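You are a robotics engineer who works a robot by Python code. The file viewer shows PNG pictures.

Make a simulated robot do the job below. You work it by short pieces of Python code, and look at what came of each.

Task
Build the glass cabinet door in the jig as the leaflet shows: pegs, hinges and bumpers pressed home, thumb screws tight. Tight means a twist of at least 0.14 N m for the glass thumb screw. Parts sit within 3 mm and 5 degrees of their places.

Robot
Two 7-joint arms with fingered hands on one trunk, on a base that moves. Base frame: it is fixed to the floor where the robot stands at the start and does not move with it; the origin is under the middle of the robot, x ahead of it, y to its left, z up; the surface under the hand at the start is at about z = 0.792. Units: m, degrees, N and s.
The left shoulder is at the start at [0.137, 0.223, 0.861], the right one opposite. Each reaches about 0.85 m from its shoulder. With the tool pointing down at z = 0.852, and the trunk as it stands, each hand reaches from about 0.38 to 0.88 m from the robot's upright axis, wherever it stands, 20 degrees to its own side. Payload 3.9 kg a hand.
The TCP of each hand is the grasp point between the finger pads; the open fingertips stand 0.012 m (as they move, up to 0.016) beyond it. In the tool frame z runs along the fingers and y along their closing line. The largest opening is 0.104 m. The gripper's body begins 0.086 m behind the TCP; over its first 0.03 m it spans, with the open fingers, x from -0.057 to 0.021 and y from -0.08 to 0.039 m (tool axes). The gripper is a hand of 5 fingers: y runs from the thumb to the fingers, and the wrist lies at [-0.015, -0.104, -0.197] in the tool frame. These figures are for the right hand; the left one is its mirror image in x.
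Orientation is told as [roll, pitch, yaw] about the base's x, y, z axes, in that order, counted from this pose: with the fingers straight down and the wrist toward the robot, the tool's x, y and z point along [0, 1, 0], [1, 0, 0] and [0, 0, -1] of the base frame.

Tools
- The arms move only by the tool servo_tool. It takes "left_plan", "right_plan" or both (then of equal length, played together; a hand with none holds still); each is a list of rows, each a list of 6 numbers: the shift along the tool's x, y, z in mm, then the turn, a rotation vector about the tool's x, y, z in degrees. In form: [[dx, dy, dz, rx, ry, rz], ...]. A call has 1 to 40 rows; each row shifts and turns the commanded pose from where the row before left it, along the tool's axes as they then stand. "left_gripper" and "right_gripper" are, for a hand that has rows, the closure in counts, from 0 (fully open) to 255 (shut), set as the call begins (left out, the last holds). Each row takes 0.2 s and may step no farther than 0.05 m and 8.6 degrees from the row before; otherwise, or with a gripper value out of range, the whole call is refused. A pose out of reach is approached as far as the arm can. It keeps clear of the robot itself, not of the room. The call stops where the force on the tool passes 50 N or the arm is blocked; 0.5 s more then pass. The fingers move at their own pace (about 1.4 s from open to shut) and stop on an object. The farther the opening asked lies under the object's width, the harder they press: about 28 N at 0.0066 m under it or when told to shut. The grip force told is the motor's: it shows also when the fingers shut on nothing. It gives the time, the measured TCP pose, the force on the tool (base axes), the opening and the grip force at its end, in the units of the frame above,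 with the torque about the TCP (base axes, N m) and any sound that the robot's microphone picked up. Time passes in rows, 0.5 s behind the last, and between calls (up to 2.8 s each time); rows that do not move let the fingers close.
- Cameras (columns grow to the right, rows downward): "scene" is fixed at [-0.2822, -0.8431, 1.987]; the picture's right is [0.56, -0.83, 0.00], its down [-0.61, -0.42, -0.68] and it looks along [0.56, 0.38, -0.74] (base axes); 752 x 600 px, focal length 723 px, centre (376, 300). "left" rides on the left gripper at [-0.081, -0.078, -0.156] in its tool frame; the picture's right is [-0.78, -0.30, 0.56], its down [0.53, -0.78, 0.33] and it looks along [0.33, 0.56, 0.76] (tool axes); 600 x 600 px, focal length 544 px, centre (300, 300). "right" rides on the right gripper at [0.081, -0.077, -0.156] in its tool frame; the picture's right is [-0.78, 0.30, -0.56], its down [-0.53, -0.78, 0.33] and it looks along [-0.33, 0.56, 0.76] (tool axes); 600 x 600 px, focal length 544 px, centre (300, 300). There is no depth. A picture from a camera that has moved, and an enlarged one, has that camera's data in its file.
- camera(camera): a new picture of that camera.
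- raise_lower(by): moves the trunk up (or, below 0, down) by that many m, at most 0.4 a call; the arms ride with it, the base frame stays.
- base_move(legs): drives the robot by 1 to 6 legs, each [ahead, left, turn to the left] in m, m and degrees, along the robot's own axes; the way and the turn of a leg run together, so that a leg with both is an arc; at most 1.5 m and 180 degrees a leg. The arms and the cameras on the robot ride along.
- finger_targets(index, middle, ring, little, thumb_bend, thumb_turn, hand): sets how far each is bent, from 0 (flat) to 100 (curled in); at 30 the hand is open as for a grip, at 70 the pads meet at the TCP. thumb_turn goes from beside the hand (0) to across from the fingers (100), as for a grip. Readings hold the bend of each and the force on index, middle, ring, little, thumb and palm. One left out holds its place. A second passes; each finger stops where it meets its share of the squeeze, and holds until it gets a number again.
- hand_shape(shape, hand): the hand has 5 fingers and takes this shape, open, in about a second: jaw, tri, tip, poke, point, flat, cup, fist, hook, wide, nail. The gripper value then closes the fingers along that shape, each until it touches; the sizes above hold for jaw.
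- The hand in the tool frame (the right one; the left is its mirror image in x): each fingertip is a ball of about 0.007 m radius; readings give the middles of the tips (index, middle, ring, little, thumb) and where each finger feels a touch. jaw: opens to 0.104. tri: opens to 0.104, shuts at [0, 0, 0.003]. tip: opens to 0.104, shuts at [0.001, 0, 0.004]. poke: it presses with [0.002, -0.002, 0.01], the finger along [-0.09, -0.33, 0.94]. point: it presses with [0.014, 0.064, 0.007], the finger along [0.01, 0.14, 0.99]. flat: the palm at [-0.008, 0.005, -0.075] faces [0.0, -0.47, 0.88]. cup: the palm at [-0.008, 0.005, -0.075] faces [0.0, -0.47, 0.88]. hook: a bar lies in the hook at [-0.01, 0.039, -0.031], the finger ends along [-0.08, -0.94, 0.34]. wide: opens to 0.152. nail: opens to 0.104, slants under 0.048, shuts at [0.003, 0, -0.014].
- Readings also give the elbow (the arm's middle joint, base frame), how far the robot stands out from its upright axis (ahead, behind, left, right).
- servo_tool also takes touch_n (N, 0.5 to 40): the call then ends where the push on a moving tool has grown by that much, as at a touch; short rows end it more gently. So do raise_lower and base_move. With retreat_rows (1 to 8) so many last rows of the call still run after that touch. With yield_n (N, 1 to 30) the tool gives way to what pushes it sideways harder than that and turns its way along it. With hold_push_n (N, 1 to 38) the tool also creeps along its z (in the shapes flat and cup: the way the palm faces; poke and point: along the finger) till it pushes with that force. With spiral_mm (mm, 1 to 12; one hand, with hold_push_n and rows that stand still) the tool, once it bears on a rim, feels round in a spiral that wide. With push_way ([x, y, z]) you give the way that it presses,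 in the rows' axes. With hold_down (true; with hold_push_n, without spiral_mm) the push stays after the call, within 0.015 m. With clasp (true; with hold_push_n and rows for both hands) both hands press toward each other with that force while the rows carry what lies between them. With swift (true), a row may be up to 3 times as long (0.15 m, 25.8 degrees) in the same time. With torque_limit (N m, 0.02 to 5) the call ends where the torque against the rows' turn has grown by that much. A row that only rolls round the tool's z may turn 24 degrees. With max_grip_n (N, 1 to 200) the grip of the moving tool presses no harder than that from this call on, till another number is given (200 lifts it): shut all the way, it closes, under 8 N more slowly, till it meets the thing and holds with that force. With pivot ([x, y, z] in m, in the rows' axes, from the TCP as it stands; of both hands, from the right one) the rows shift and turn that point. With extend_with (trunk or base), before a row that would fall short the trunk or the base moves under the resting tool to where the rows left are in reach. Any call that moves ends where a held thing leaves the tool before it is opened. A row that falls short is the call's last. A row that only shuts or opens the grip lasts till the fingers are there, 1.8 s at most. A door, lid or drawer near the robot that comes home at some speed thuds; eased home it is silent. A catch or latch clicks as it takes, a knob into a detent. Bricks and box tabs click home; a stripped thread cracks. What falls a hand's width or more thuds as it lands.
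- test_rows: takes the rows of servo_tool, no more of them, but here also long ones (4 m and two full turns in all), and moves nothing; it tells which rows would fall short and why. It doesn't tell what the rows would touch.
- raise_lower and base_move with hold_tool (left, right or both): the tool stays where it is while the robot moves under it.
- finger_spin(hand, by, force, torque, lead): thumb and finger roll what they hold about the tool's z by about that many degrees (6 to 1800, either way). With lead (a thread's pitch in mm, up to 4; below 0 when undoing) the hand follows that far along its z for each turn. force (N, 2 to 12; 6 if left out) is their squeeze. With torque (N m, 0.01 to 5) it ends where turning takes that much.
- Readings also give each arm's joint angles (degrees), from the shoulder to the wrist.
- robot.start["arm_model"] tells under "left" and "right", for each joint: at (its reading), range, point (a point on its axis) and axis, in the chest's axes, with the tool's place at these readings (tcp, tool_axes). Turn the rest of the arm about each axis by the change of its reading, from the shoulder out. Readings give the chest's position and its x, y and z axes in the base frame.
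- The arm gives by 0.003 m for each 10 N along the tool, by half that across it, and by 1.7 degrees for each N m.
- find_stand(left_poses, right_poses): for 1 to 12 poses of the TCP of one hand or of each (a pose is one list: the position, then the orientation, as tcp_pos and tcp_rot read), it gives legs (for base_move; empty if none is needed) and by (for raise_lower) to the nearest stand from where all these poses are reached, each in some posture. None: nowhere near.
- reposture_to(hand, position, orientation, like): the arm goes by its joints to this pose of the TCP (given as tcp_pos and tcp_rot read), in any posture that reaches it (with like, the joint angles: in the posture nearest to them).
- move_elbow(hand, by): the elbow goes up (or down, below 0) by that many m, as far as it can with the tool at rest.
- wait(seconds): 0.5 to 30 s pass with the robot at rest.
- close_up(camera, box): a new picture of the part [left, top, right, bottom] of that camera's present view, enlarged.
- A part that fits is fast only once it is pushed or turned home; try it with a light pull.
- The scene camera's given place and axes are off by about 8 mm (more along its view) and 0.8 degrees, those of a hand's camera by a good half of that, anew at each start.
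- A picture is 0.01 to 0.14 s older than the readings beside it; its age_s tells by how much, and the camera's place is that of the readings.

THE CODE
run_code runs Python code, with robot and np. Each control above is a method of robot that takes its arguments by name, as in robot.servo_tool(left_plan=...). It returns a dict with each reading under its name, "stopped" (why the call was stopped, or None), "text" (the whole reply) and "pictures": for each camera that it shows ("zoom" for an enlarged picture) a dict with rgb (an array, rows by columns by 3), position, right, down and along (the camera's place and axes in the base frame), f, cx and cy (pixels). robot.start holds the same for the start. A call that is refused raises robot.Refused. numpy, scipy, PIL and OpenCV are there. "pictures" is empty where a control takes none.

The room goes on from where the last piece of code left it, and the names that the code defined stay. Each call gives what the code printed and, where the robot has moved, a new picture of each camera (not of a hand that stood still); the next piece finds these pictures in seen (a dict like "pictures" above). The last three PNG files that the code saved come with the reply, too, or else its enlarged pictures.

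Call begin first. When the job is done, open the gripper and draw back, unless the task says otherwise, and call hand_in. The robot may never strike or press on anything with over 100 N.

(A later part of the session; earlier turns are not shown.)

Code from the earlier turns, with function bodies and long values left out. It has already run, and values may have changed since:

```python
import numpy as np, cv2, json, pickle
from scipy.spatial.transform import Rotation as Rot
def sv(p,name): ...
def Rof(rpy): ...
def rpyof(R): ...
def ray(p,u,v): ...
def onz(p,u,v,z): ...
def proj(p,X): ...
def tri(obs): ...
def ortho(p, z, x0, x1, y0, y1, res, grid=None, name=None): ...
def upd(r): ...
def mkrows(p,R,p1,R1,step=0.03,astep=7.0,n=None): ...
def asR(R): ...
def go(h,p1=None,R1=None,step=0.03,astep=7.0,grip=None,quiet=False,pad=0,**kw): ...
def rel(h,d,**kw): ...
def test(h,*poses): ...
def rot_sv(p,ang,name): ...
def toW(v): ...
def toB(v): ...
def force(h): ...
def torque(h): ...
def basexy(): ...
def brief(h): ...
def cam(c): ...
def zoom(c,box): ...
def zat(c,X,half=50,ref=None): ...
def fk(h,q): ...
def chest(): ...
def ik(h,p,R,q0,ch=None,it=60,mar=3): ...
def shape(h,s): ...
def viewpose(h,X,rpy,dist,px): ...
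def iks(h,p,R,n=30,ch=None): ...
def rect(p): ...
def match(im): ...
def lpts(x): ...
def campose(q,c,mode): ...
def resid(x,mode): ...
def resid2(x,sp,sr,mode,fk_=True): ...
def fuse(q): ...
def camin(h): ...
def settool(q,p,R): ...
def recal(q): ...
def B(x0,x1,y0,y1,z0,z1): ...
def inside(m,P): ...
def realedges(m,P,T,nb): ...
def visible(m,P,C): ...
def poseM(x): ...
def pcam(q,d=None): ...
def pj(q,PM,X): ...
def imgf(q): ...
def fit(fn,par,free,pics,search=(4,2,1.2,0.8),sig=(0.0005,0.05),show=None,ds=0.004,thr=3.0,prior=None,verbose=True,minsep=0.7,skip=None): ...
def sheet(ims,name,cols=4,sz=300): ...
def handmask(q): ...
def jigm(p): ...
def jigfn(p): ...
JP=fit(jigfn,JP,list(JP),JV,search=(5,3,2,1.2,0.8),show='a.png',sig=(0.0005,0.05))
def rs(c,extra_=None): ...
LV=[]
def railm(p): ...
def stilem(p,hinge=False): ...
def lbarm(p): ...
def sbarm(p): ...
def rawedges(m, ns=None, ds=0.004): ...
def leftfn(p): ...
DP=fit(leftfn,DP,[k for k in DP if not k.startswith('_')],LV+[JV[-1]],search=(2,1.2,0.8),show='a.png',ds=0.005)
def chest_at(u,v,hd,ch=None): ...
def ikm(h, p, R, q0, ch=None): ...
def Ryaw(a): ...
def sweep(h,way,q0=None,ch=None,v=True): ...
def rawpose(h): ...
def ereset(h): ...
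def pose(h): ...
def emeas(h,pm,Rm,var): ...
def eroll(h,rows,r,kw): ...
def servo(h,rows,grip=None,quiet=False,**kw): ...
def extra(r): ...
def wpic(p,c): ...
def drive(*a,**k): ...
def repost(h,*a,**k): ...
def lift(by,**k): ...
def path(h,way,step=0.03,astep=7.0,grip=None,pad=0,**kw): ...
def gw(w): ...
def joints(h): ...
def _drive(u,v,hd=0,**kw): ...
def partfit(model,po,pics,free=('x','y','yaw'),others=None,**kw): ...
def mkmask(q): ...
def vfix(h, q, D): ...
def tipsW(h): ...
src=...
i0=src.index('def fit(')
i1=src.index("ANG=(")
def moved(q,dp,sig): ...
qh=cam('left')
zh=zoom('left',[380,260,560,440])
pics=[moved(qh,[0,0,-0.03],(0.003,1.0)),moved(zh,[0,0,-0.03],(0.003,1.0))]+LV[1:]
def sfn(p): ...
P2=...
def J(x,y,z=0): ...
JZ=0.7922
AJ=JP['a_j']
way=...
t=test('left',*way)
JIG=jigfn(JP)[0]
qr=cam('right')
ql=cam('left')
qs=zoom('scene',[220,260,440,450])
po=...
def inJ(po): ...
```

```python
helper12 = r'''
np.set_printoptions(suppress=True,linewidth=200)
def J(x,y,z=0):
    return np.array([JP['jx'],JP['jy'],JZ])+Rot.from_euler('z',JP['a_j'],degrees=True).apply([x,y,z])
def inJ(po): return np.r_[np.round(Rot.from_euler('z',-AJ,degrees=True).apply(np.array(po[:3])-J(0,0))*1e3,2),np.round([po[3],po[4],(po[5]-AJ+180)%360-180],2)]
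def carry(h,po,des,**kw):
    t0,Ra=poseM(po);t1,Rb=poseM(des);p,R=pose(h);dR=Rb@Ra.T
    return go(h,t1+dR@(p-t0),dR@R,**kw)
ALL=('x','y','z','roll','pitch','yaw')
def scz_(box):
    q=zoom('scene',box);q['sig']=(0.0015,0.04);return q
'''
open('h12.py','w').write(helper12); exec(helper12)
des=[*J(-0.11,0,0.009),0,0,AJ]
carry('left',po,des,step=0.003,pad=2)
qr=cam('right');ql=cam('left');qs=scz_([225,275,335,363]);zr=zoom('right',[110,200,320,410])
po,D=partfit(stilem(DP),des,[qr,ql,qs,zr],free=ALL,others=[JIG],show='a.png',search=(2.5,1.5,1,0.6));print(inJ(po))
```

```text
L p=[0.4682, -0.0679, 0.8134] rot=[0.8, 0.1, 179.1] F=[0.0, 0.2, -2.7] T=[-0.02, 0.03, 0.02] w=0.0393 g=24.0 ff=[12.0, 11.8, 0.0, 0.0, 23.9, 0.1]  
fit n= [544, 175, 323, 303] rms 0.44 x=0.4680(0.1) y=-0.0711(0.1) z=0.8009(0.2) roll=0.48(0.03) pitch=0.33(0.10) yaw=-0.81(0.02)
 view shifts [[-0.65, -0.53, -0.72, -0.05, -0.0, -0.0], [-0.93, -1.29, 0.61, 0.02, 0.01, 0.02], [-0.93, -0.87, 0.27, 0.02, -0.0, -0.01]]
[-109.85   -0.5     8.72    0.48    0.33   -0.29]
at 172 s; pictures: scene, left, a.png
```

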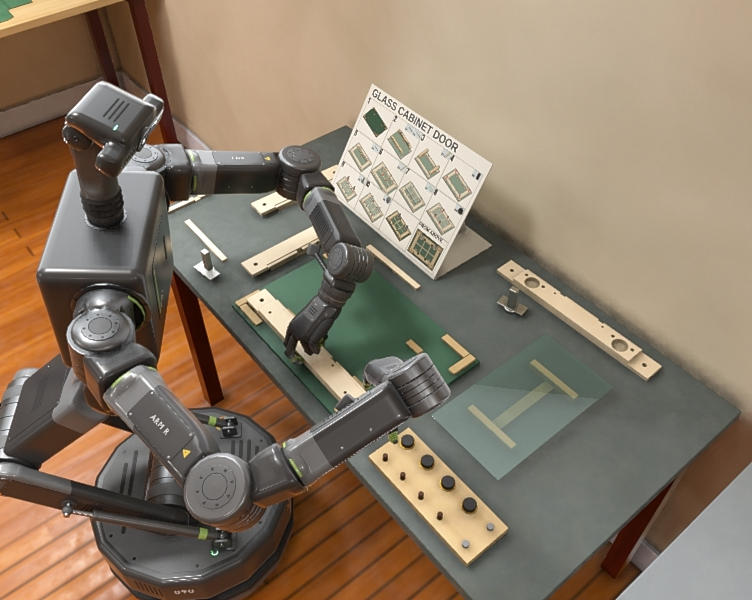

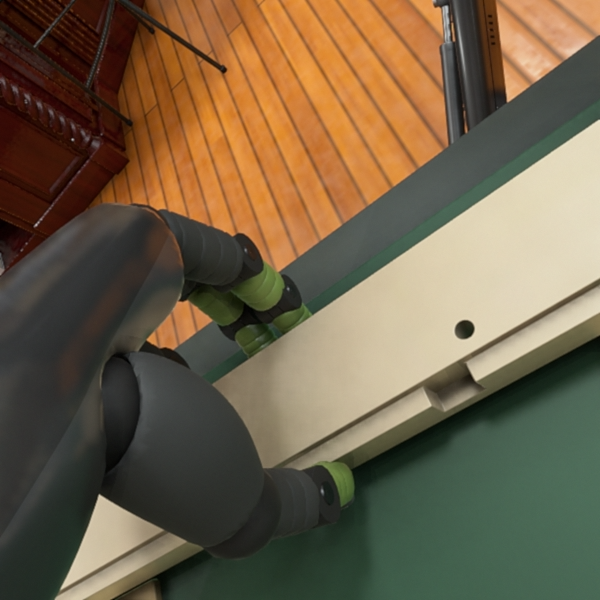

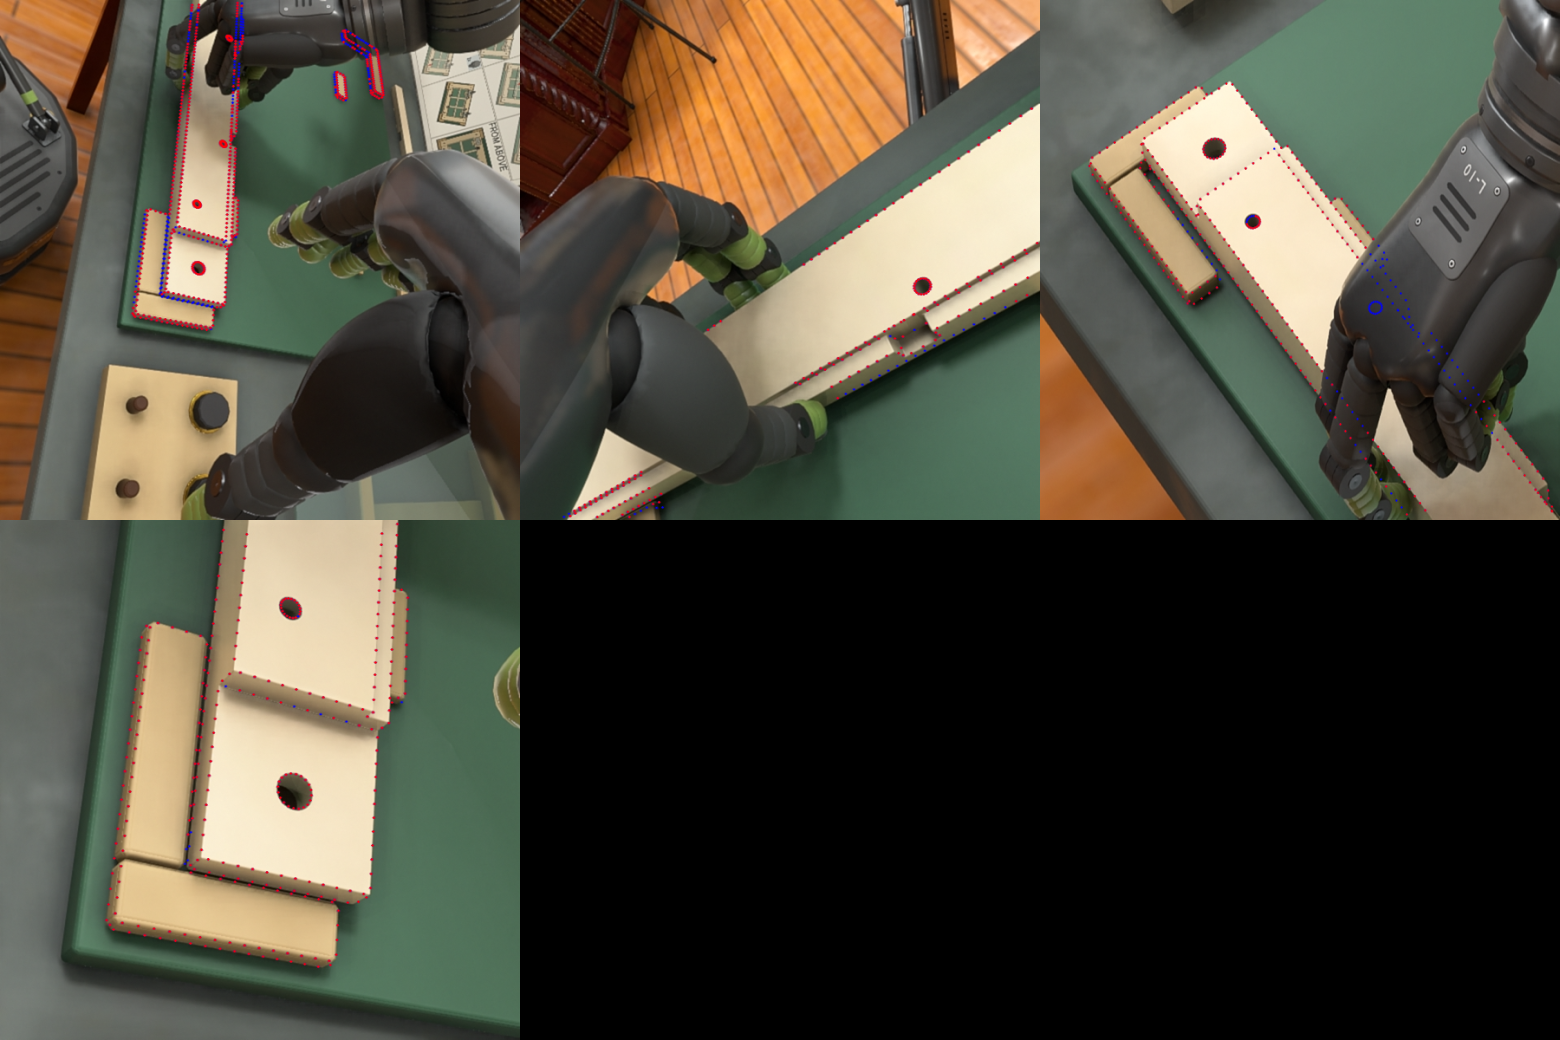

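```python
carry('left',po,[*J(-0.11,0,0.0085),0,0.2,AJ],step=0.003,pad=2)
rel('left',[0,0,-0.011],step=0.0015,touch_n=5,pad=2)
qr=cam('right');ql=cam('left');qs=scz_([225,275,335,363]);zr=zoom('right',[110,200,320,410])
po,D=partfit(stilem(DP),[*J(-0.11,0,0.0),0,0,AJ],[qr,ql,qs,zr],free=ALL,others=[JIG],search=(2.5,1.5,1,0.6));print(inJ(po));sv(zr,'a.png');sv(qs,'b.png')
```

```text
L p=[0.4682, -0.0677, 0.8134] rot=[1.3, 0.2, 179.4] F=[-0.5, -0.3, -1.6] T=[0.01, -0.02, -0.01] w=0.0393 g=24.2 ff=[12.1, 11.8, 0.1, 0.1, 23.9, 0.0]  
L p=[0.4678, -0.0679, 0.8086] rot=[1.3, 0.0, 179.4] F=[-1.4, -0.6, -1.7] T=[0.02, 0.03, -0.02] w=0.0394 g=24.5 ff=[12.3, 11.8, 0.1, 0.1, 23.7, 0.0] STOP:stopped in row 6 (left hand): the force on the tool changed by as much as was asked; the commanded pose now lies on the row's line, as far along as the tool got stopped in row 6 (left hand): the force on the tool changed by as much as was asked; the commanded pose now lies on the row's line, as far along as the tool got
fit n= [528, 167, 264, 240] rms 0.47 x=0.4674(0.1) y=-0.0738(0.2) z=0.7967(0.3) roll=0.83(0.06) pitch=0.40(0.11) yaw=-0.53(0.03)
 view shifts [[-0.53, -1.1, -0.59, -0.05, 0.01, -0.04], [-0.67, 0.09, 0.45, 0.0, 0.02, -0.01], [-0.8, -0.41, 0.23, 0.01, -0.02, 0.0]]
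[-110.45   -3.18    4.49    0.83    0.4    -0.01]
at 175 s; pictures: scene, left, a.png, b.png
```

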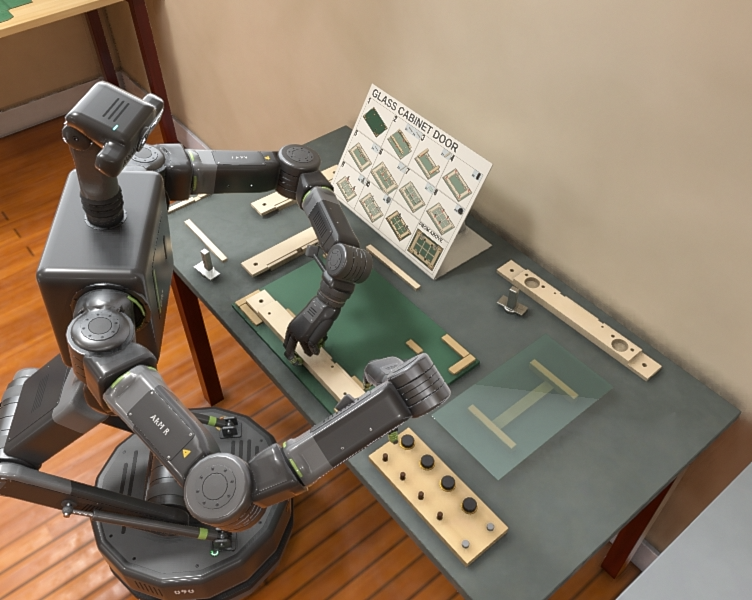

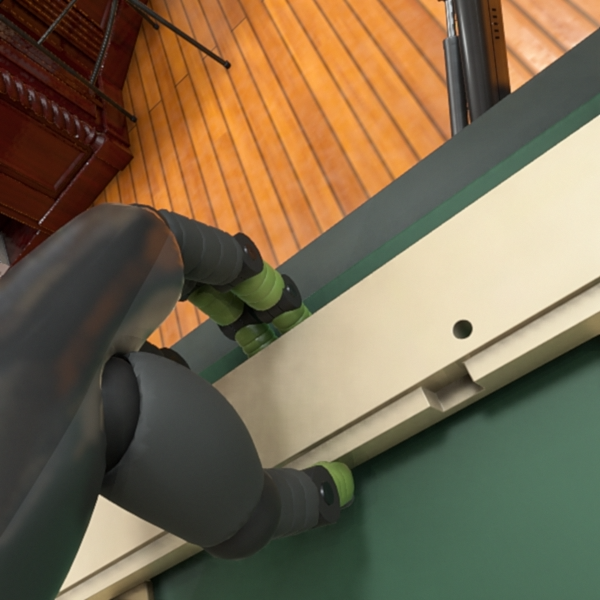

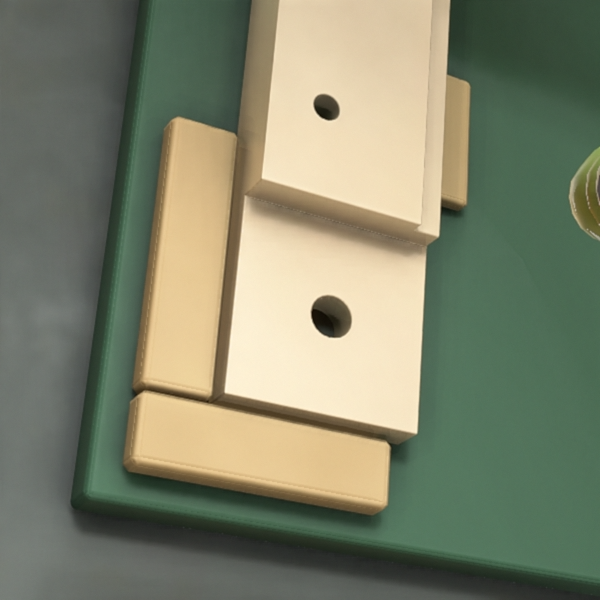

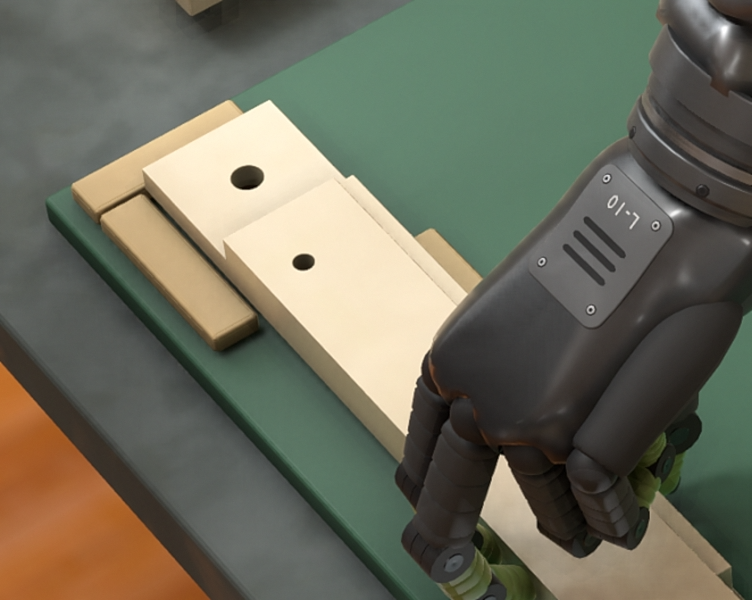

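```python
for y0,z0,r0 in((0,0.0045,0.8),(0.001,0.004,0.5)):
    po,D=partfit(stilem(DP),[*J(-0.11,y0,z0),r0,0,AJ],[qr,ql,qs,zr],free=ALL,others=[JIG],search=(1.5,1,0.6),show='a.png');print(inJ(po))
sv(scz_([225,280,290,332]),'b.png')
```

```text
fit n= [560, 197, 328, 265] rms 0.49 x=0.4675(0.1) y=-0.0685(0.1) z=0.7966(0.2) roll=0.56(0.03) pitch=0.51(0.10) yaw=-0.63(0.02)
 view shifts [[-0.46, 1.09, -0.53, -0.06, 0.03, -0.06], [-0.69, 0.97, 0.07, -0.07, 0.03, -0.15], [-0.3, 0.54, -0.42, -0.0, -0.01, 0.02]]
[-110.44    2.07    4.42    0.56    0.51   -0.11]
fit n= [570, 198, 329, 264] rms 0.47 x=0.4674(0.1) y=-0.0698(0.2) z=0.7969(0.2) roll=0.81(0.04) pitch=0.39(0.10) yaw=-0.54(0.02)
 view shifts [[-0.54, -0.56, -0.58, -0.06, 0.01, -0.06], [-0.75, -0.37, 0.53, -0.0, 0.03, -0.03], [-0.81, -0.41, 0.22, 0.01, -0.02, 0.0]]
[-110.51    0.75    4.7     0.81    0.39   -0.02]
at 175 s; pictures: a.png, b.png
```

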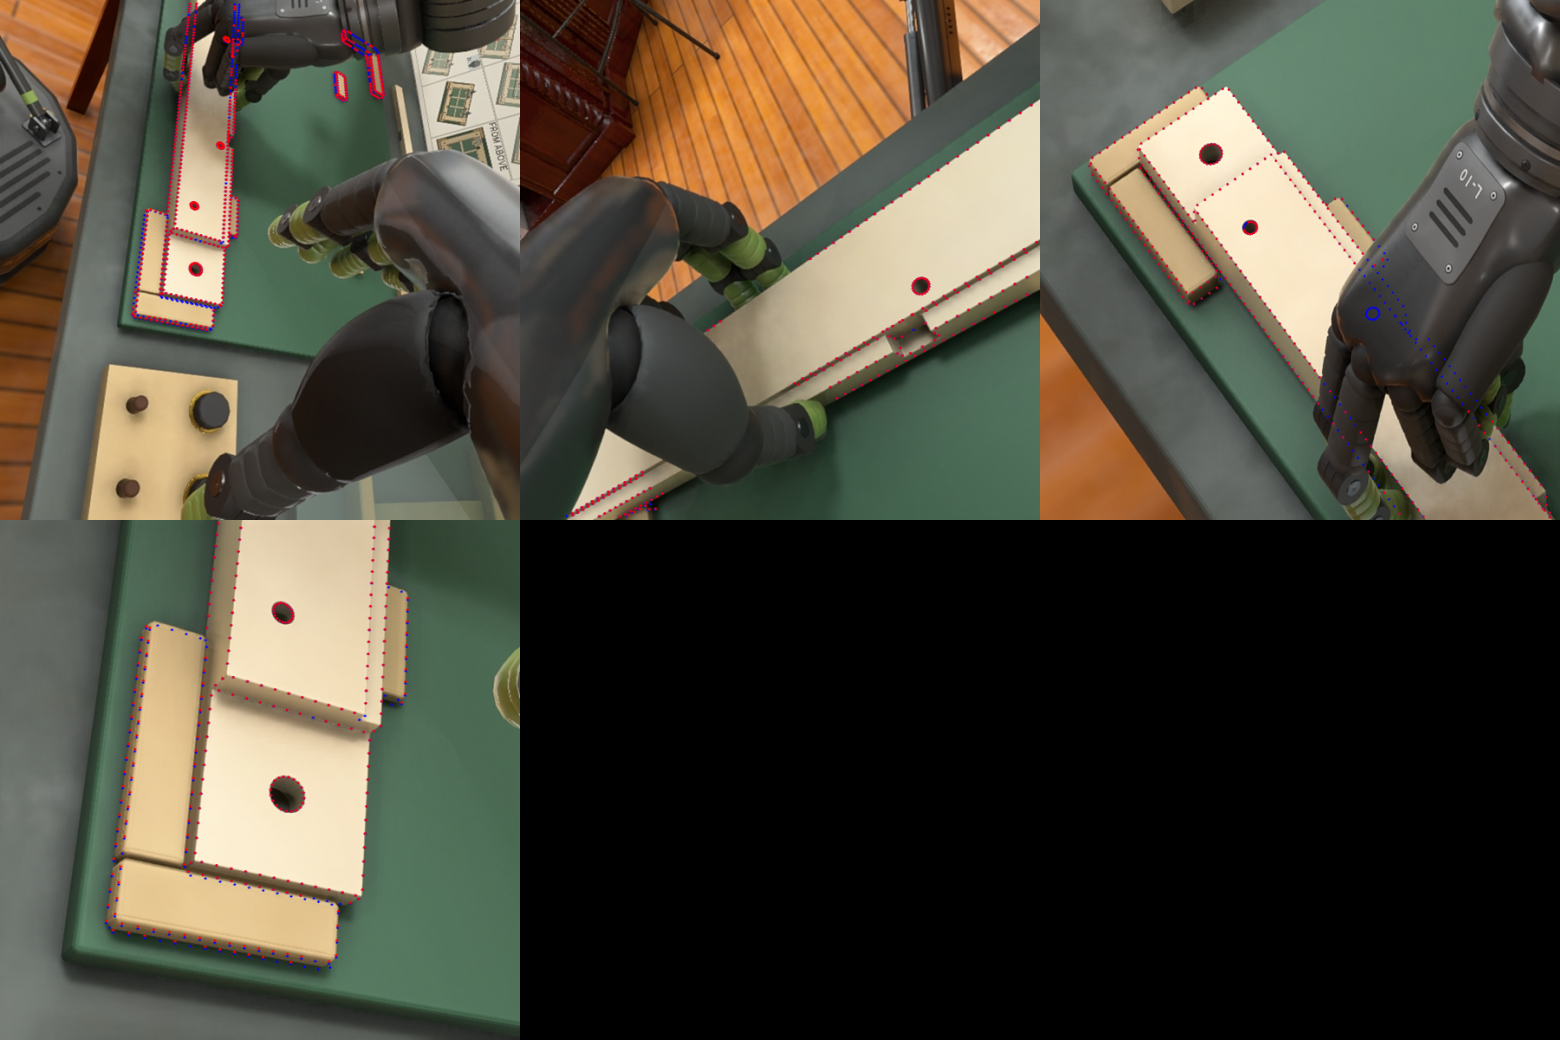

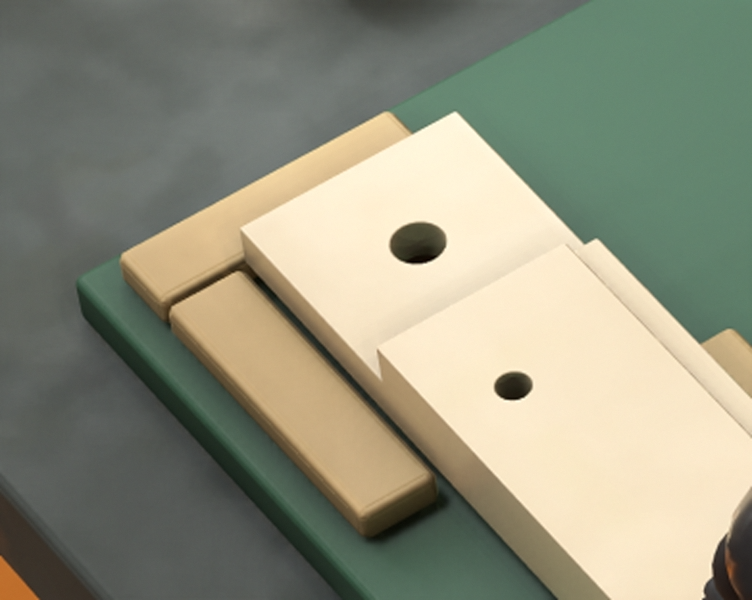

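```python
rel('left',[0.0002,-0.0013,0.0005],pad=2)
rel('left',[0,0,-0.007],step=0.001,touch_n=5,pad=2)
qr=cam('right');ql=cam('left');qs=scz_([225,275,335,363]);zr=zoom('right',[110,200,320,410])
p,R=pose('left')
po,D=partfit(stilem(DP),[*J(-0.11,0,p[2]-0.8042),0.2,0,AJ],[qr,ql,qs,zr],free=ALL,others=[JIG],search=(2,1.5,1,0.6));print(inJ(po));sv(zr,'a.png');sv(scz_([225,280,290,332]),'b.png')
```

```text
L p=[0.4685, -0.0689, 0.809] rot=[1.3, 0.1, 179.4] F=[-0.9, 0.4, -2.8] T=[-0.0, -0.03, -0.01] w=0.0390 g=24.5 ff=[11.7, 11.9, 0.0, 0.0, 23.5, 0.0]  
L p=[0.4678, -0.069, 0.8067] rot=[1.3, 0.1, 179.4] F=[-0.6, -1.7, -1.9] T=[0.02, 0.02, -0.03] w=0.0389 g=23.9 ff=[11.7, 12.4, 0.0, 0.0, 22.9, 0.0] STOP:stopped in row 7 (left hand): the force on the tool changed by as much as was asked; the commanded pose now lies on the row's line, as far along as the tool got stopped in row 7 (left hand): the force on the tool changed by as much as was asked; the commanded pose now lies on the row's line, as far along as the tool got
fit n= [582, 187, 305, 285] rms 0.46 x=0.4673(0.1) y=-0.0708(0.2) z=0.7937(0.2) roll=-0.02(0.03) pitch=0.36(0.11) yaw=-0.49(0.02)
 view shifts [[-0.48, -0.78, -0.57, -0.06, 0.02, -0.04], [-0.95, -0.73, -0.06, 0.0, 0.02, 0.0], [-1.11, -1.41, 1.24, 0.01, -0.01, 0.0]]
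[-110.54   -0.19    1.47   -0.02    0.36    0.02]
at 178 s; pictures: scene, left, a.png, b.png
```

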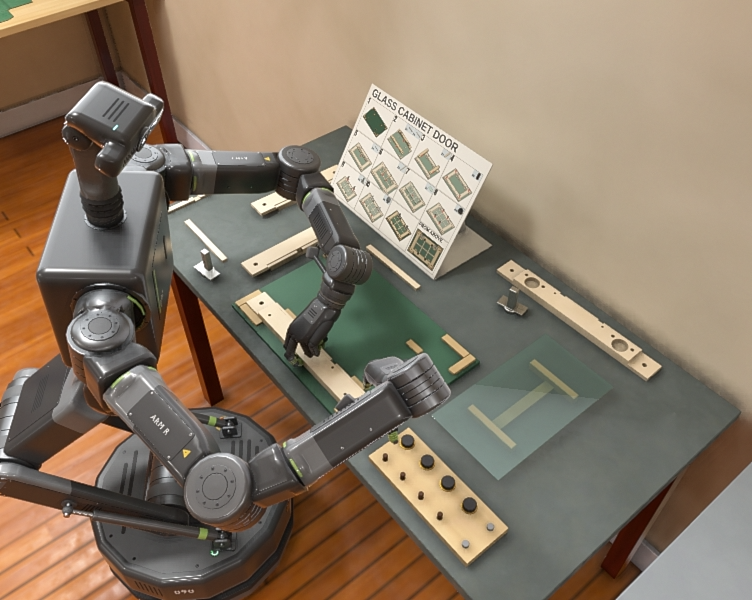

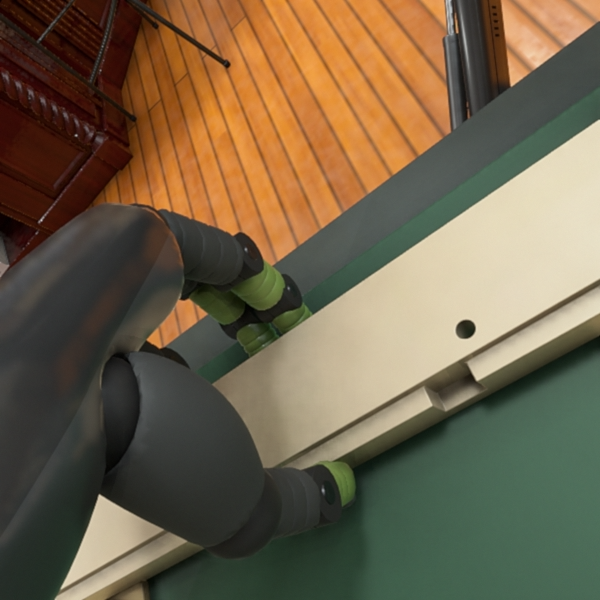

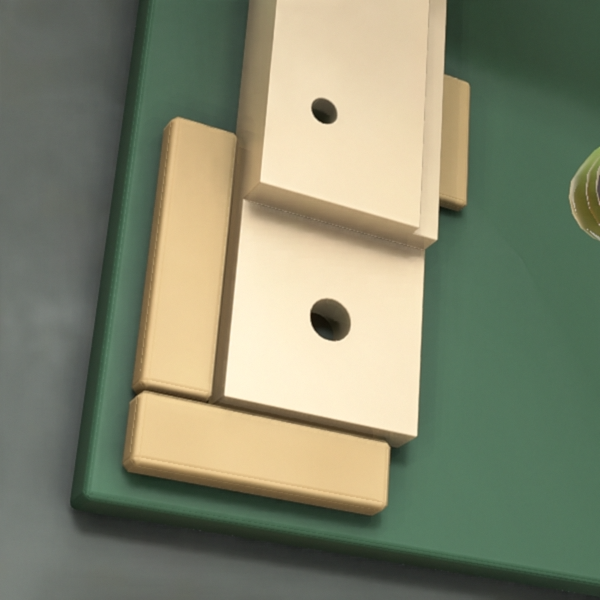

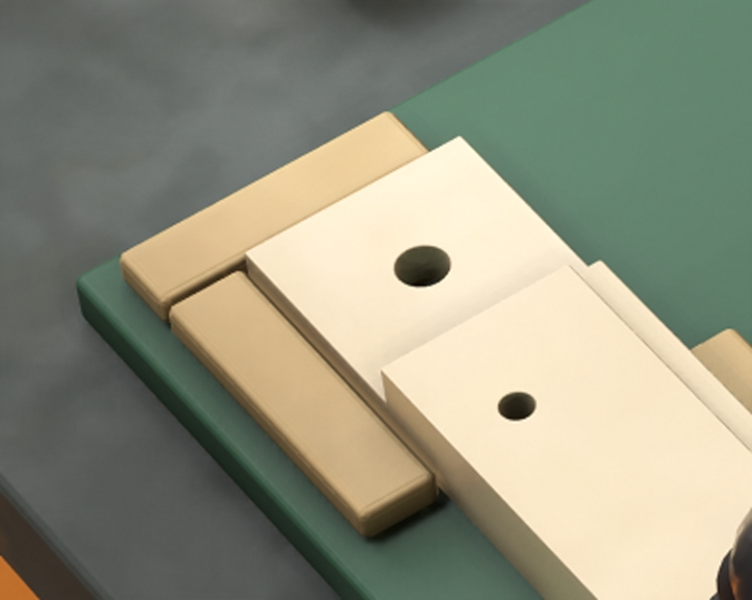

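```python
rel('left',[0,0,-0.0015],pad=3)
rel('left',[0,0,0.0008],pad=1)
servo('left',[[0]*6]*3,gw(0.066))
rel('left',[0,0,0.06],step=0.015)
JP['jh']-=0.0014;JP['sh']-=0.0014;JZ=JP['jz']=0.7936;JIG=jigfn(JP)[0]
go('left',[0.50,0.12,0.93],[0,0,-120],pad=1)
qr=cam('right');ql=cam('left');qs=scz_([225,275,335,363]);zr=zoom('right',[110,200,320,410])
NS,D=partfit(stilem(DP),[*J(-0.11,0,0),0,0,AJ],[qr,ql,qs,zr],free=ALL,others=[JIG],search=(2,1.5,1,0.6));print(inJ(NS))
```

```text
L p=[0.4679, -0.0691, 0.8058] rot=[1.3, 0.0, 179.4] F=[-2.7, 0.2, 1.4] T=[0.0, 0.03, -0.06] w=0.0390 g=23.6 ff=[12.0, 12.9, 0.0, 0.0, 22.5, 0.1]  
L p=[0.4679, -0.0691, 0.8065] rot=[1.3, 0.0, 179.4] F=[-2.7, 1.2, 1.7] T=[0.01, 0.05, -0.05] w=0.0390 g=23.8 ff=[12.1, 12.9, 0.1, 0.0, 22.4, 0.0]  
L p=[0.4679, -0.0691, 0.8066] rot=[1.3, 0.1, 179.4] F=[0.2, -0.3, -0.7] T=[-0.01, -0.01, 0.02] w=0.0671 g=0.0 ff=[0.0, 0.0, 0.0, 0.1, 0.1, 0.0]  
L p=[0.4677, -0.0686, 0.866] rot=[1.3, 0.1, 179.4] F=[-0.3, 0.2, 0.6] T=[0.01, 0.0, 0.0] w=0.0671 g=0.2 ff=[0.0, 0.0, 0.1, 0.0, 0.1, 0.0]  
L p=[0.5002, 0.1204, 0.9292] rot=[0.3, -0.1, -120.1] F=[0.4, -0.3, 0.7] T=[0.01, 0.01, 0.0] w=0.0671 g=0.1 ff=[0.1, 0.0, 0.0, 0.0, 0.0, 0.0]  
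fit n= [563, 306, 396, 274] rms 0.44 x=0.4680(0.1) y=-0.0700(0.1) z=0.7930(0.1) roll=-0.06(0.03) pitch=0.31(0.10) yaw=-0.56(0.02)
 view shifts [[-0.03, 1.05, -0.4, -0.05, -0.01, 0.13], [-0.05, -0.63, -0.03, 0.01, 0.0, 0.02], [-0.96, -1.83, 1.19, 0.03, -0.01, -0.01]]
[-109.89    0.58   -0.58   -0.06    0.31   -0.04]
at 185 s; pictures: scene, left, 211_zoom.png, 212_zoom.png
```

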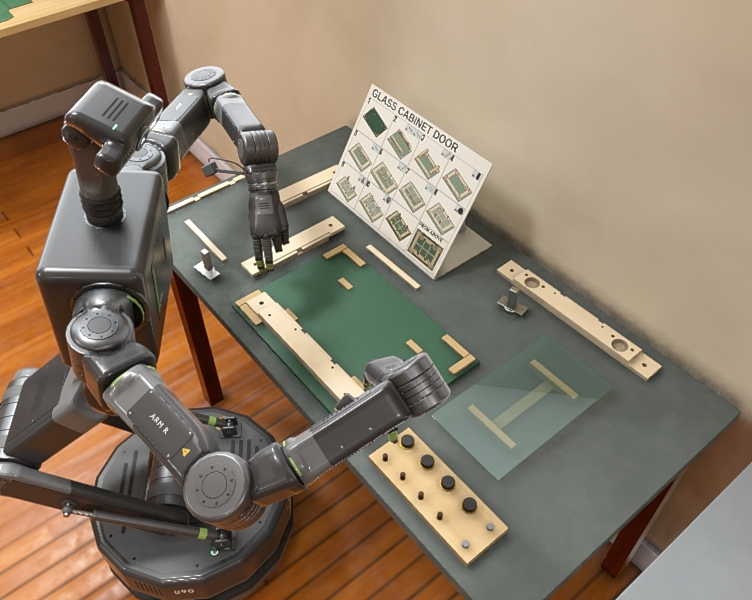

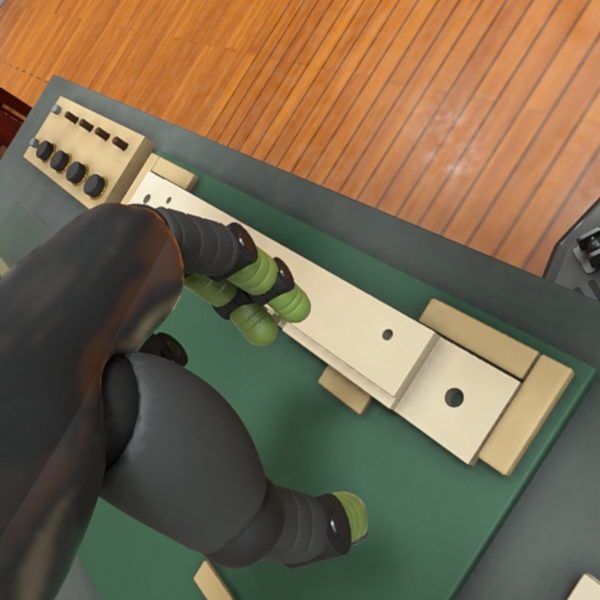

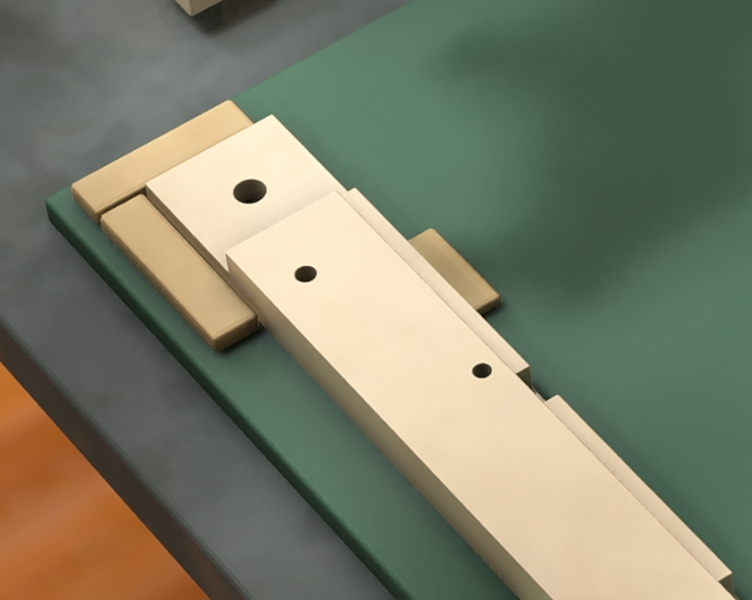

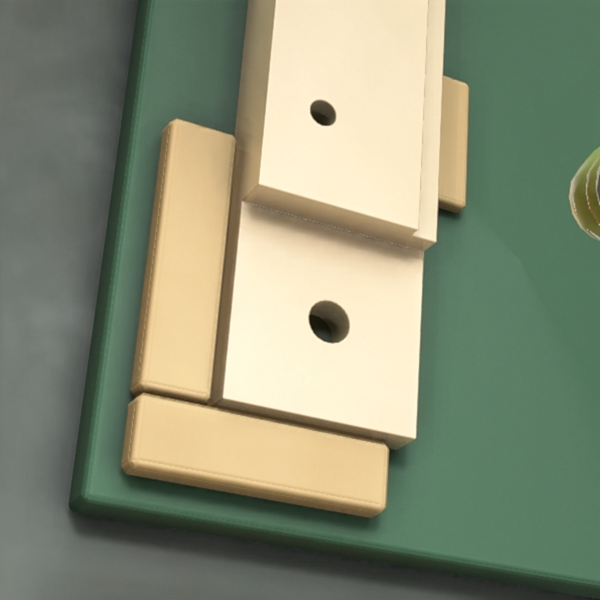

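```python
way=[([0.6,-0.35,0.95],[0,0,20]),([0.99,-0.345,0.87],[0,0,0]),([0.99,-0.345,0.794],[0,0,0]),([0.64,-0.32,0.9],[0,0,20]),([0.64,-0.32,0.9],[0,0,70]),([0.64,-0.32,0.9],[0,0,120]),([0.64,-0.25,0.9],[0,0,160]),([0.688,-0.073,0.88],[0,0,179]),([0.688,-0.073,0.806],[0,0,179])]
for st in((0.2,-0.12,25),(0.2,-0.05,35),(0.2,-0.2,35)):
    print(st);sweep('right',way,q0=[80,60,-60,100,80,-70,20],ch=chest_at(*st))
```

```text
(0.2, -0.12, 25)
[ 0.6  -0.35  0.95] [ 0.  0. 20.] margin -36 [ 65. 123. -56. 141.  90. -51.  33.] elbow [ 0.33 -0.63  1.2 ]
[ 0.99  -0.345  0.87 ] [0. 0. 0.] margin 48 [ 69.  55. -47.  62.  51. -67.  27.] elbow [ 0.61 -0.47  1.02]
[ 0.99  -0.345  0.794] [0. 0. 0.] margin 56 [ 62.  53. -48.  58.  50. -57.  28.] elbow [ 0.6  -0.46  1.  ]
[ 0.64 -0.32  0.9 ] [ 0.  0. 20.] margin -19 [ 41. 113. -47. 141.  65. -45.  57.] elbow [ 0.41 -0.61  1.2 ]
[ 0.64 -0.32  0.9 ] [ 0.  0. 70.] margin 16 [ 51. 110. -56. 128. 117. -41. -35.] elbow [ 0.4  -0.62  1.18]
[ 0.64 -0.32  0.9 ] [  0.   0. 120.] margin 32 [ 57.  92. -53. 112. 127. -79. -79.] elbow [ 0.48 -0.6   1.11]
[ 0.64 -0.25  0.9 ] [  0.   0. 160.] margin 11 [  71.   67.  -59.  105.  120. -104.  -92.] elbow [ 0.58 -0.52  1.05]
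[ 0.688 -0.073  0.88 ] [  0.   0. 179.] margin 9 [  88.   31.  -80.   74.  117. -106. -106.] elbow [ 0.65 -0.33  1.06]
[ 0.688 -0.073  0.806] [  0.   0. 179.] margin 16 [  83.   30.  -85.   71.  114.  -99. -112.] elbow [ 0.65 -0.33  1.04]
(0.2, -0.05, 35)
[ 0.6  -0.35  0.95] [ 0.  0. 20.] margin -7 [ 147.  144.  -85.  141.   84. -107.    7.] elbow [ 0.35 -0.48  0.91]
[ 0.99  -0.345  0.87 ] [0. 0. 0.] margin 37 [ 107.   82. -110.   68.   79.  -48.   27.] elbow [ 0.6  -0.44  1.11]
[ 0.99  -0.345  0.794] [0. 0. 0.] margin 46 [  87.   79. -101.   64.   79.  -37.   30.] elbow [ 0.61 -0.43  1.08]
[ 0.64 -0.32  0.9 ] [ 0.  0. 20.] margin -6 [ 88. 139. -88. 141.  79. -48.  22.] elbow [ 0.3  -0.54  1.13]
[ 0.64 -0.32  0.9 ] [ 0.  0. 70.] margin 15 [ 95. 132. -90. 124. 117. -63. -50.] elbow [ 0.34 -0.54  1.1 ]
[ 0.64 -0.32  0.9 ] [  0.   0. 120.] margin 26 [ 94. 116. -89. 110. 127. -89. -91.] elbow [ 0.43 -0.54  1.11]
[ 0.64 -0.25  0.9 ] [  0.   0. 160.] margin 15 [  88.   96.  -84.  112.  126. -100. -107.] elbow [ 0.54 -0.49  1.1 ]
[ 0.688 -0.073  0.88 ] [  0.   0. 179.] margin 14 [  90.   60.  -86.   94.  122. -101. -107.] elbow [ 0.67 -0.33  1.08]
[ 0.688 -0.073  0.806] [  0.   0. 179.] margin 21 [  83.   58.  -89.   91.  117.  -94. -112.] elbow [ 0.66 -0.33  1.06]
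(0.2, -0.2, 35)
[ 0.6  -0.35  0.95] [ 0.  0. 20.] margin -73 [ 61. 121. -48. 141.  92. -58.  45.] elbow [ 0.43 -0.67  1.2 ]
[ 0.99  -0.345  0.87 ] [0. 0. 0.] margin 44 [ 59.  64. -41.  74.  48. -71.  39.] elbow [ 0.64 -0.52  1.02]
[ 0.99  -0.345  0.794] [0. 0. 0.] margin 54 [ 53.  62. -43.  71.  46. -61.  42.] elbow [ 0.63 -0.52  1.  ]
[ 0.64 -0.32  0.9 ] [ 0.  0. 20.] margin -51 [ 37. 110. -40. 141.  66. -54.  66.] elbow [ 0.51 -0.64  1.2 ]
[ 0.64 -0.32  0.9 ] [ 0.  0. 70.] margin 6 [ 46. 118. -55. 138. 108. -31. -17.] elbow [ 0.46 -0.66  1.22]
[ 0.64 -0.32  0.9 ] [  0.   0. 120.] margin 23 [ 58.  99. -57. 121. 128. -68. -71.] elbow [ 0.53 -0.65  1.13]
[ 0.64 -0.25  0.9 ] [  0.   0. 160.] margin 18 [ 67.  70. -55. 110. 121. -97. -83.] elbow [ 0.63 -0.55  1.05]
[ 0.688 -0.073  0.88 ] [  0.   0. 179.] margin 10 [  85.   34.  -75.   73.  115. -105. -100.] elbow [ 0.68 -0.34  1.05]
[ 0.688 -0.073  0.806] [  0.   0. 179.] margin 17 [  80.   33.  -80.   70.  113.  -98. -106.] elbow [ 0.68 -0.34  1.03]
at 185 s; pictures: none, as the robot has not moved
```

```python
go('left',[0.58,0.2,0.99],[0,0,-85]);go('right',[0.40,-0.40,1.0],[0,0,-10])
drive(0.18,-0.1,20);joints('left');joints('right');print(brief('right'));print(brief('left'))
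shape('right','tri')
RV=[]
for p,rpy in(([0.80,-0.33,0.96],[0,0,30]),([0.85,-0.50,0.95],[0,0,30])):
    go('right',p,rpy,pad=1);RV.append(cam('right'))
sheet(RV,'a.png',2,600)
sv(np.vstack([ortho(q,0.80,0.85,1.07,-0.6,-0.1,0.0004,0.02) for q in RV]),'b.png')
```

```text
L p=[0.5805, 0.1977, 0.9897] rot=[-0.1, -0.1, -85.1] F=[-0.4, -0.1, 0.2] T=[0.0, 0.0, 0.0] w=0.0671 g=0.1 ff=[0.0, 0.1, 0.1, 0.1, 0.0, 0.0]  
R p=[0.4, -0.3984, 1.0011] rot=[0.1, -0.3, -10.2] F=[-0.2, -0.6, -0.4] T=[0.02, 0.03, -0.02] w=0.1010 g=0.0 ff=[0.0, 0.1, 0.0, 0.0, 0.1, 0.0]  
base [ 0.1768 -0.1018 20.3   ] None 
left [96.1, 96.2, -67.2, 140.9, 110.3, -67.2, -3.5] elbow [0.005 0.42  1.109]
right [88.0, 73.8, -62.0, 107.9, 88.2, -73.0, 9.4] elbow [ 0.505 -0.552  1.094]
R p=[0.7463, -0.2441, 1.0015] rot=[0.2, -0.6, 45.2] F=[-0.3, 0.1, 0.1] T=[0.01, -0.02, 0.01] w=0.1010 g=0.1 ff=[0.1, 0.0, 0.1, 0.1, 0.1, 0.0]
L p=[0.3595, 0.2427, 0.99] rot=[-0.1, -0.1, -29.8] F=[-0.2, 0.0, -0.7] T=[0.02, -0.03, 0.01] w=0.0671 g=0.1 ff=[0.0, 0.1, 0.0, 0.0, 0.0, 0.0]
R p=[0.7463, -0.2441, 1.0015] rot=[0.2, -0.6, 45.2] F=[-0.4, 0.2, 1.2] T=[-0.06, -0.01, -0.04] w=0.1031 g=0.1 ff=[0.0, 0.0, 0.0, 0.1, 0.1, 0.0] None 
R p=[0.801, -0.3314, 0.9601] rot=[0.0, 0.0, 29.9] F=[0.9, -0.2, -0.2] T=[-0.0, 0.01, 0.0] w=0.1031 g=0.1 ff=[0.1, 0.1, 0.1, 0.0, 0.0, 0.0]  
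R p=[0.8503, -0.5014, 0.9498] rot=[0.0, 0.0, 30.0] F=[-0.2, 0.3, -0.8] T=[0.01, 0.0, -0.01] w=0.1031 g=0.1 ff=[0.1, 0.0, 0.1, 0.0, 0.0, 0.0]
at 198 s; pictures: scene, right, left, a.png, b.png
```

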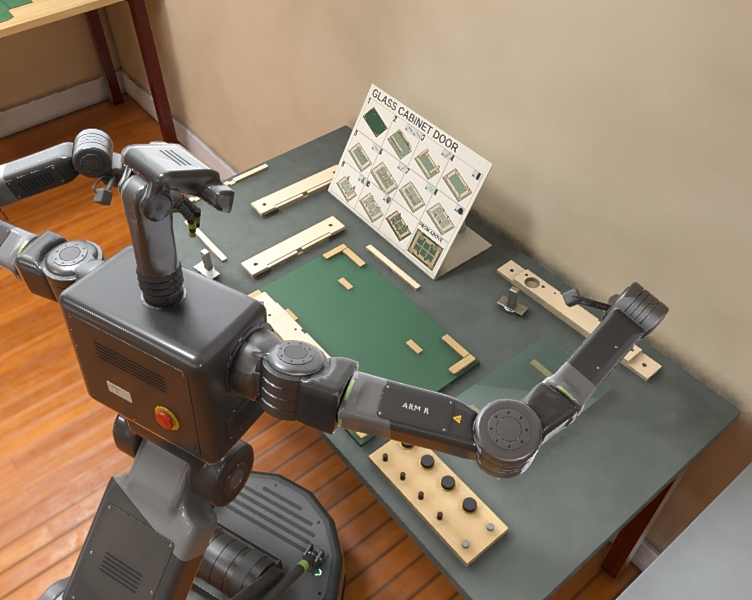

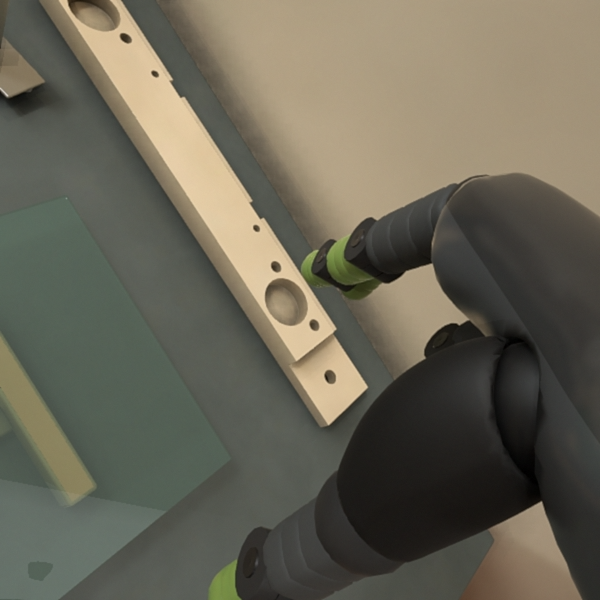

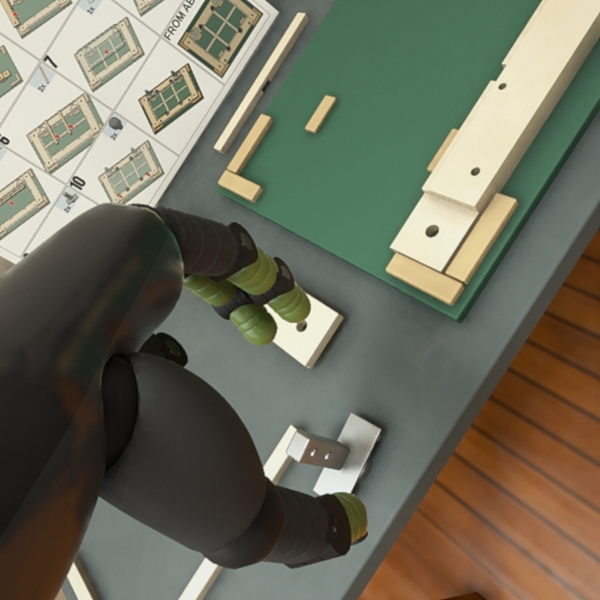

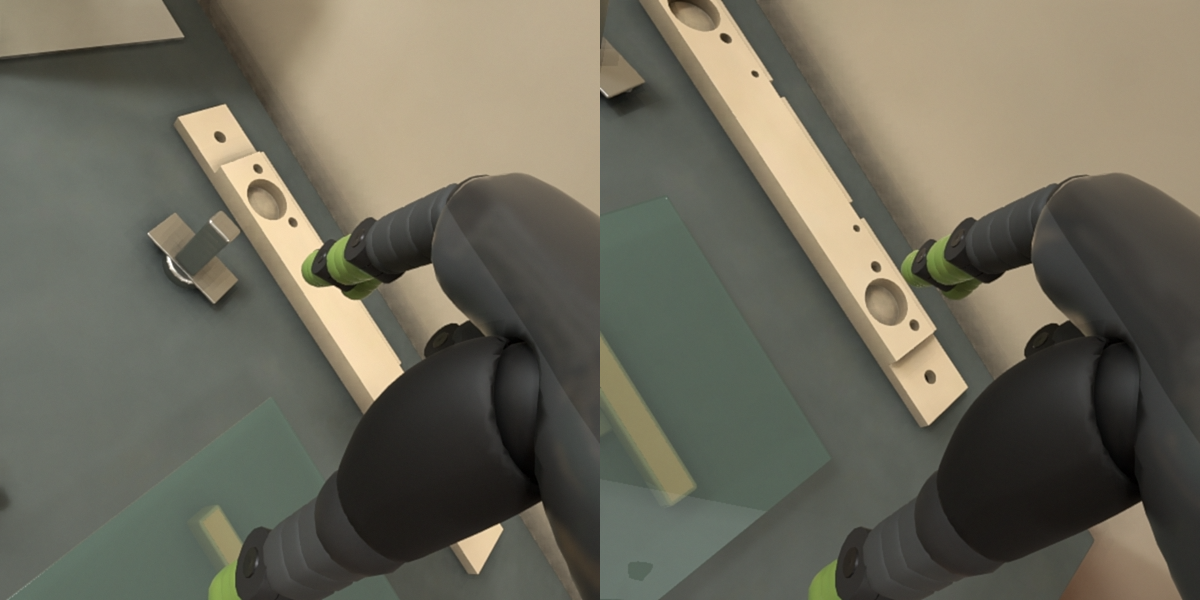

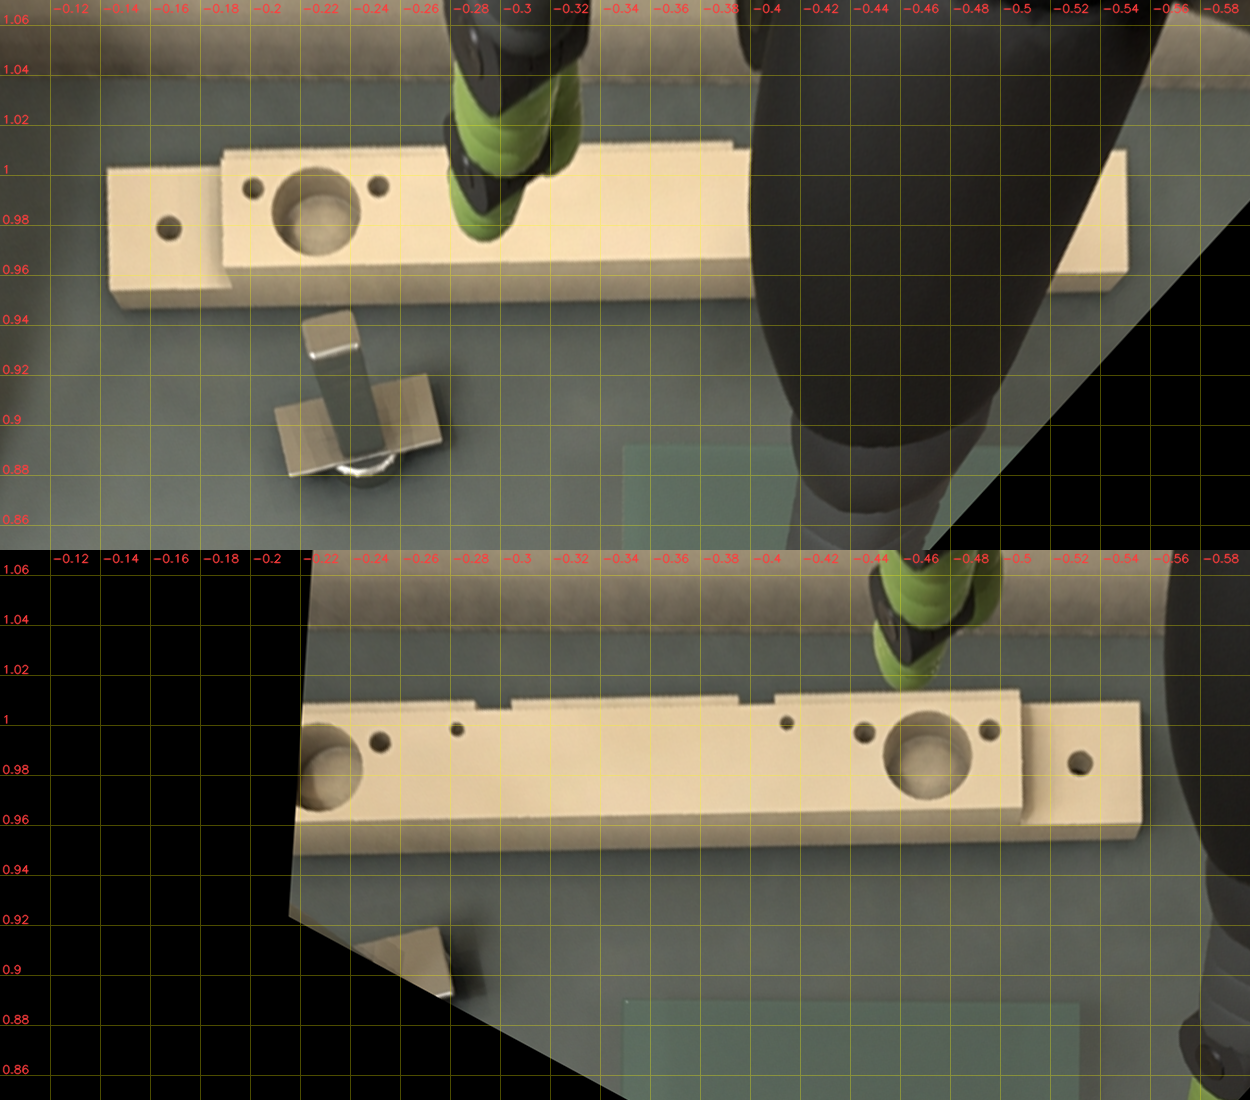

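```python
DP.update(cx=-0.0035,cy=0.122,cr=0.0178,dx=0.006,dy=0.025,dr=0.0043,hsx=0.9895,hsy=-0.3487,a_hs=1.0)
def hfn(p): return [([p['hsx'],p['hsy'],p['tz'],0,0,p['a_hs']],stilem(p,True))]
DP=fit(hfn,DP,['hsx','hsy','a_hs','cx','cy','cr','dx','dy','dr'],RV,search=(3,2,1,0.7),show='a.png')
z1=zoom('scene',[130,90,280,210]);z2=zoom('scene',[580,480,730,600]);sv(np.hstack([z1['rgb'],z2['rgb']]),'b.png')
```

```text
fit n= [326, 487] rms 0.42 hsx=0.9896(0.4) hsy=-0.3487(0.4) a_hs=1.04(0.05) cx=-0.0033(0.1) cy=0.1219(0.1) cr=0.0177(0.1) dx=0.0063(0.1) dy=0.0250(0.1) dr=0.0040(0.1)
 view shifts [[-0.73, -0.2, -0.26, -0.05, 0.04, 0.0], [0.73, 0.2, -0.18, 0.03, 0.0, -0.03]]
at 198 s; pictures: a.png, b.png
```

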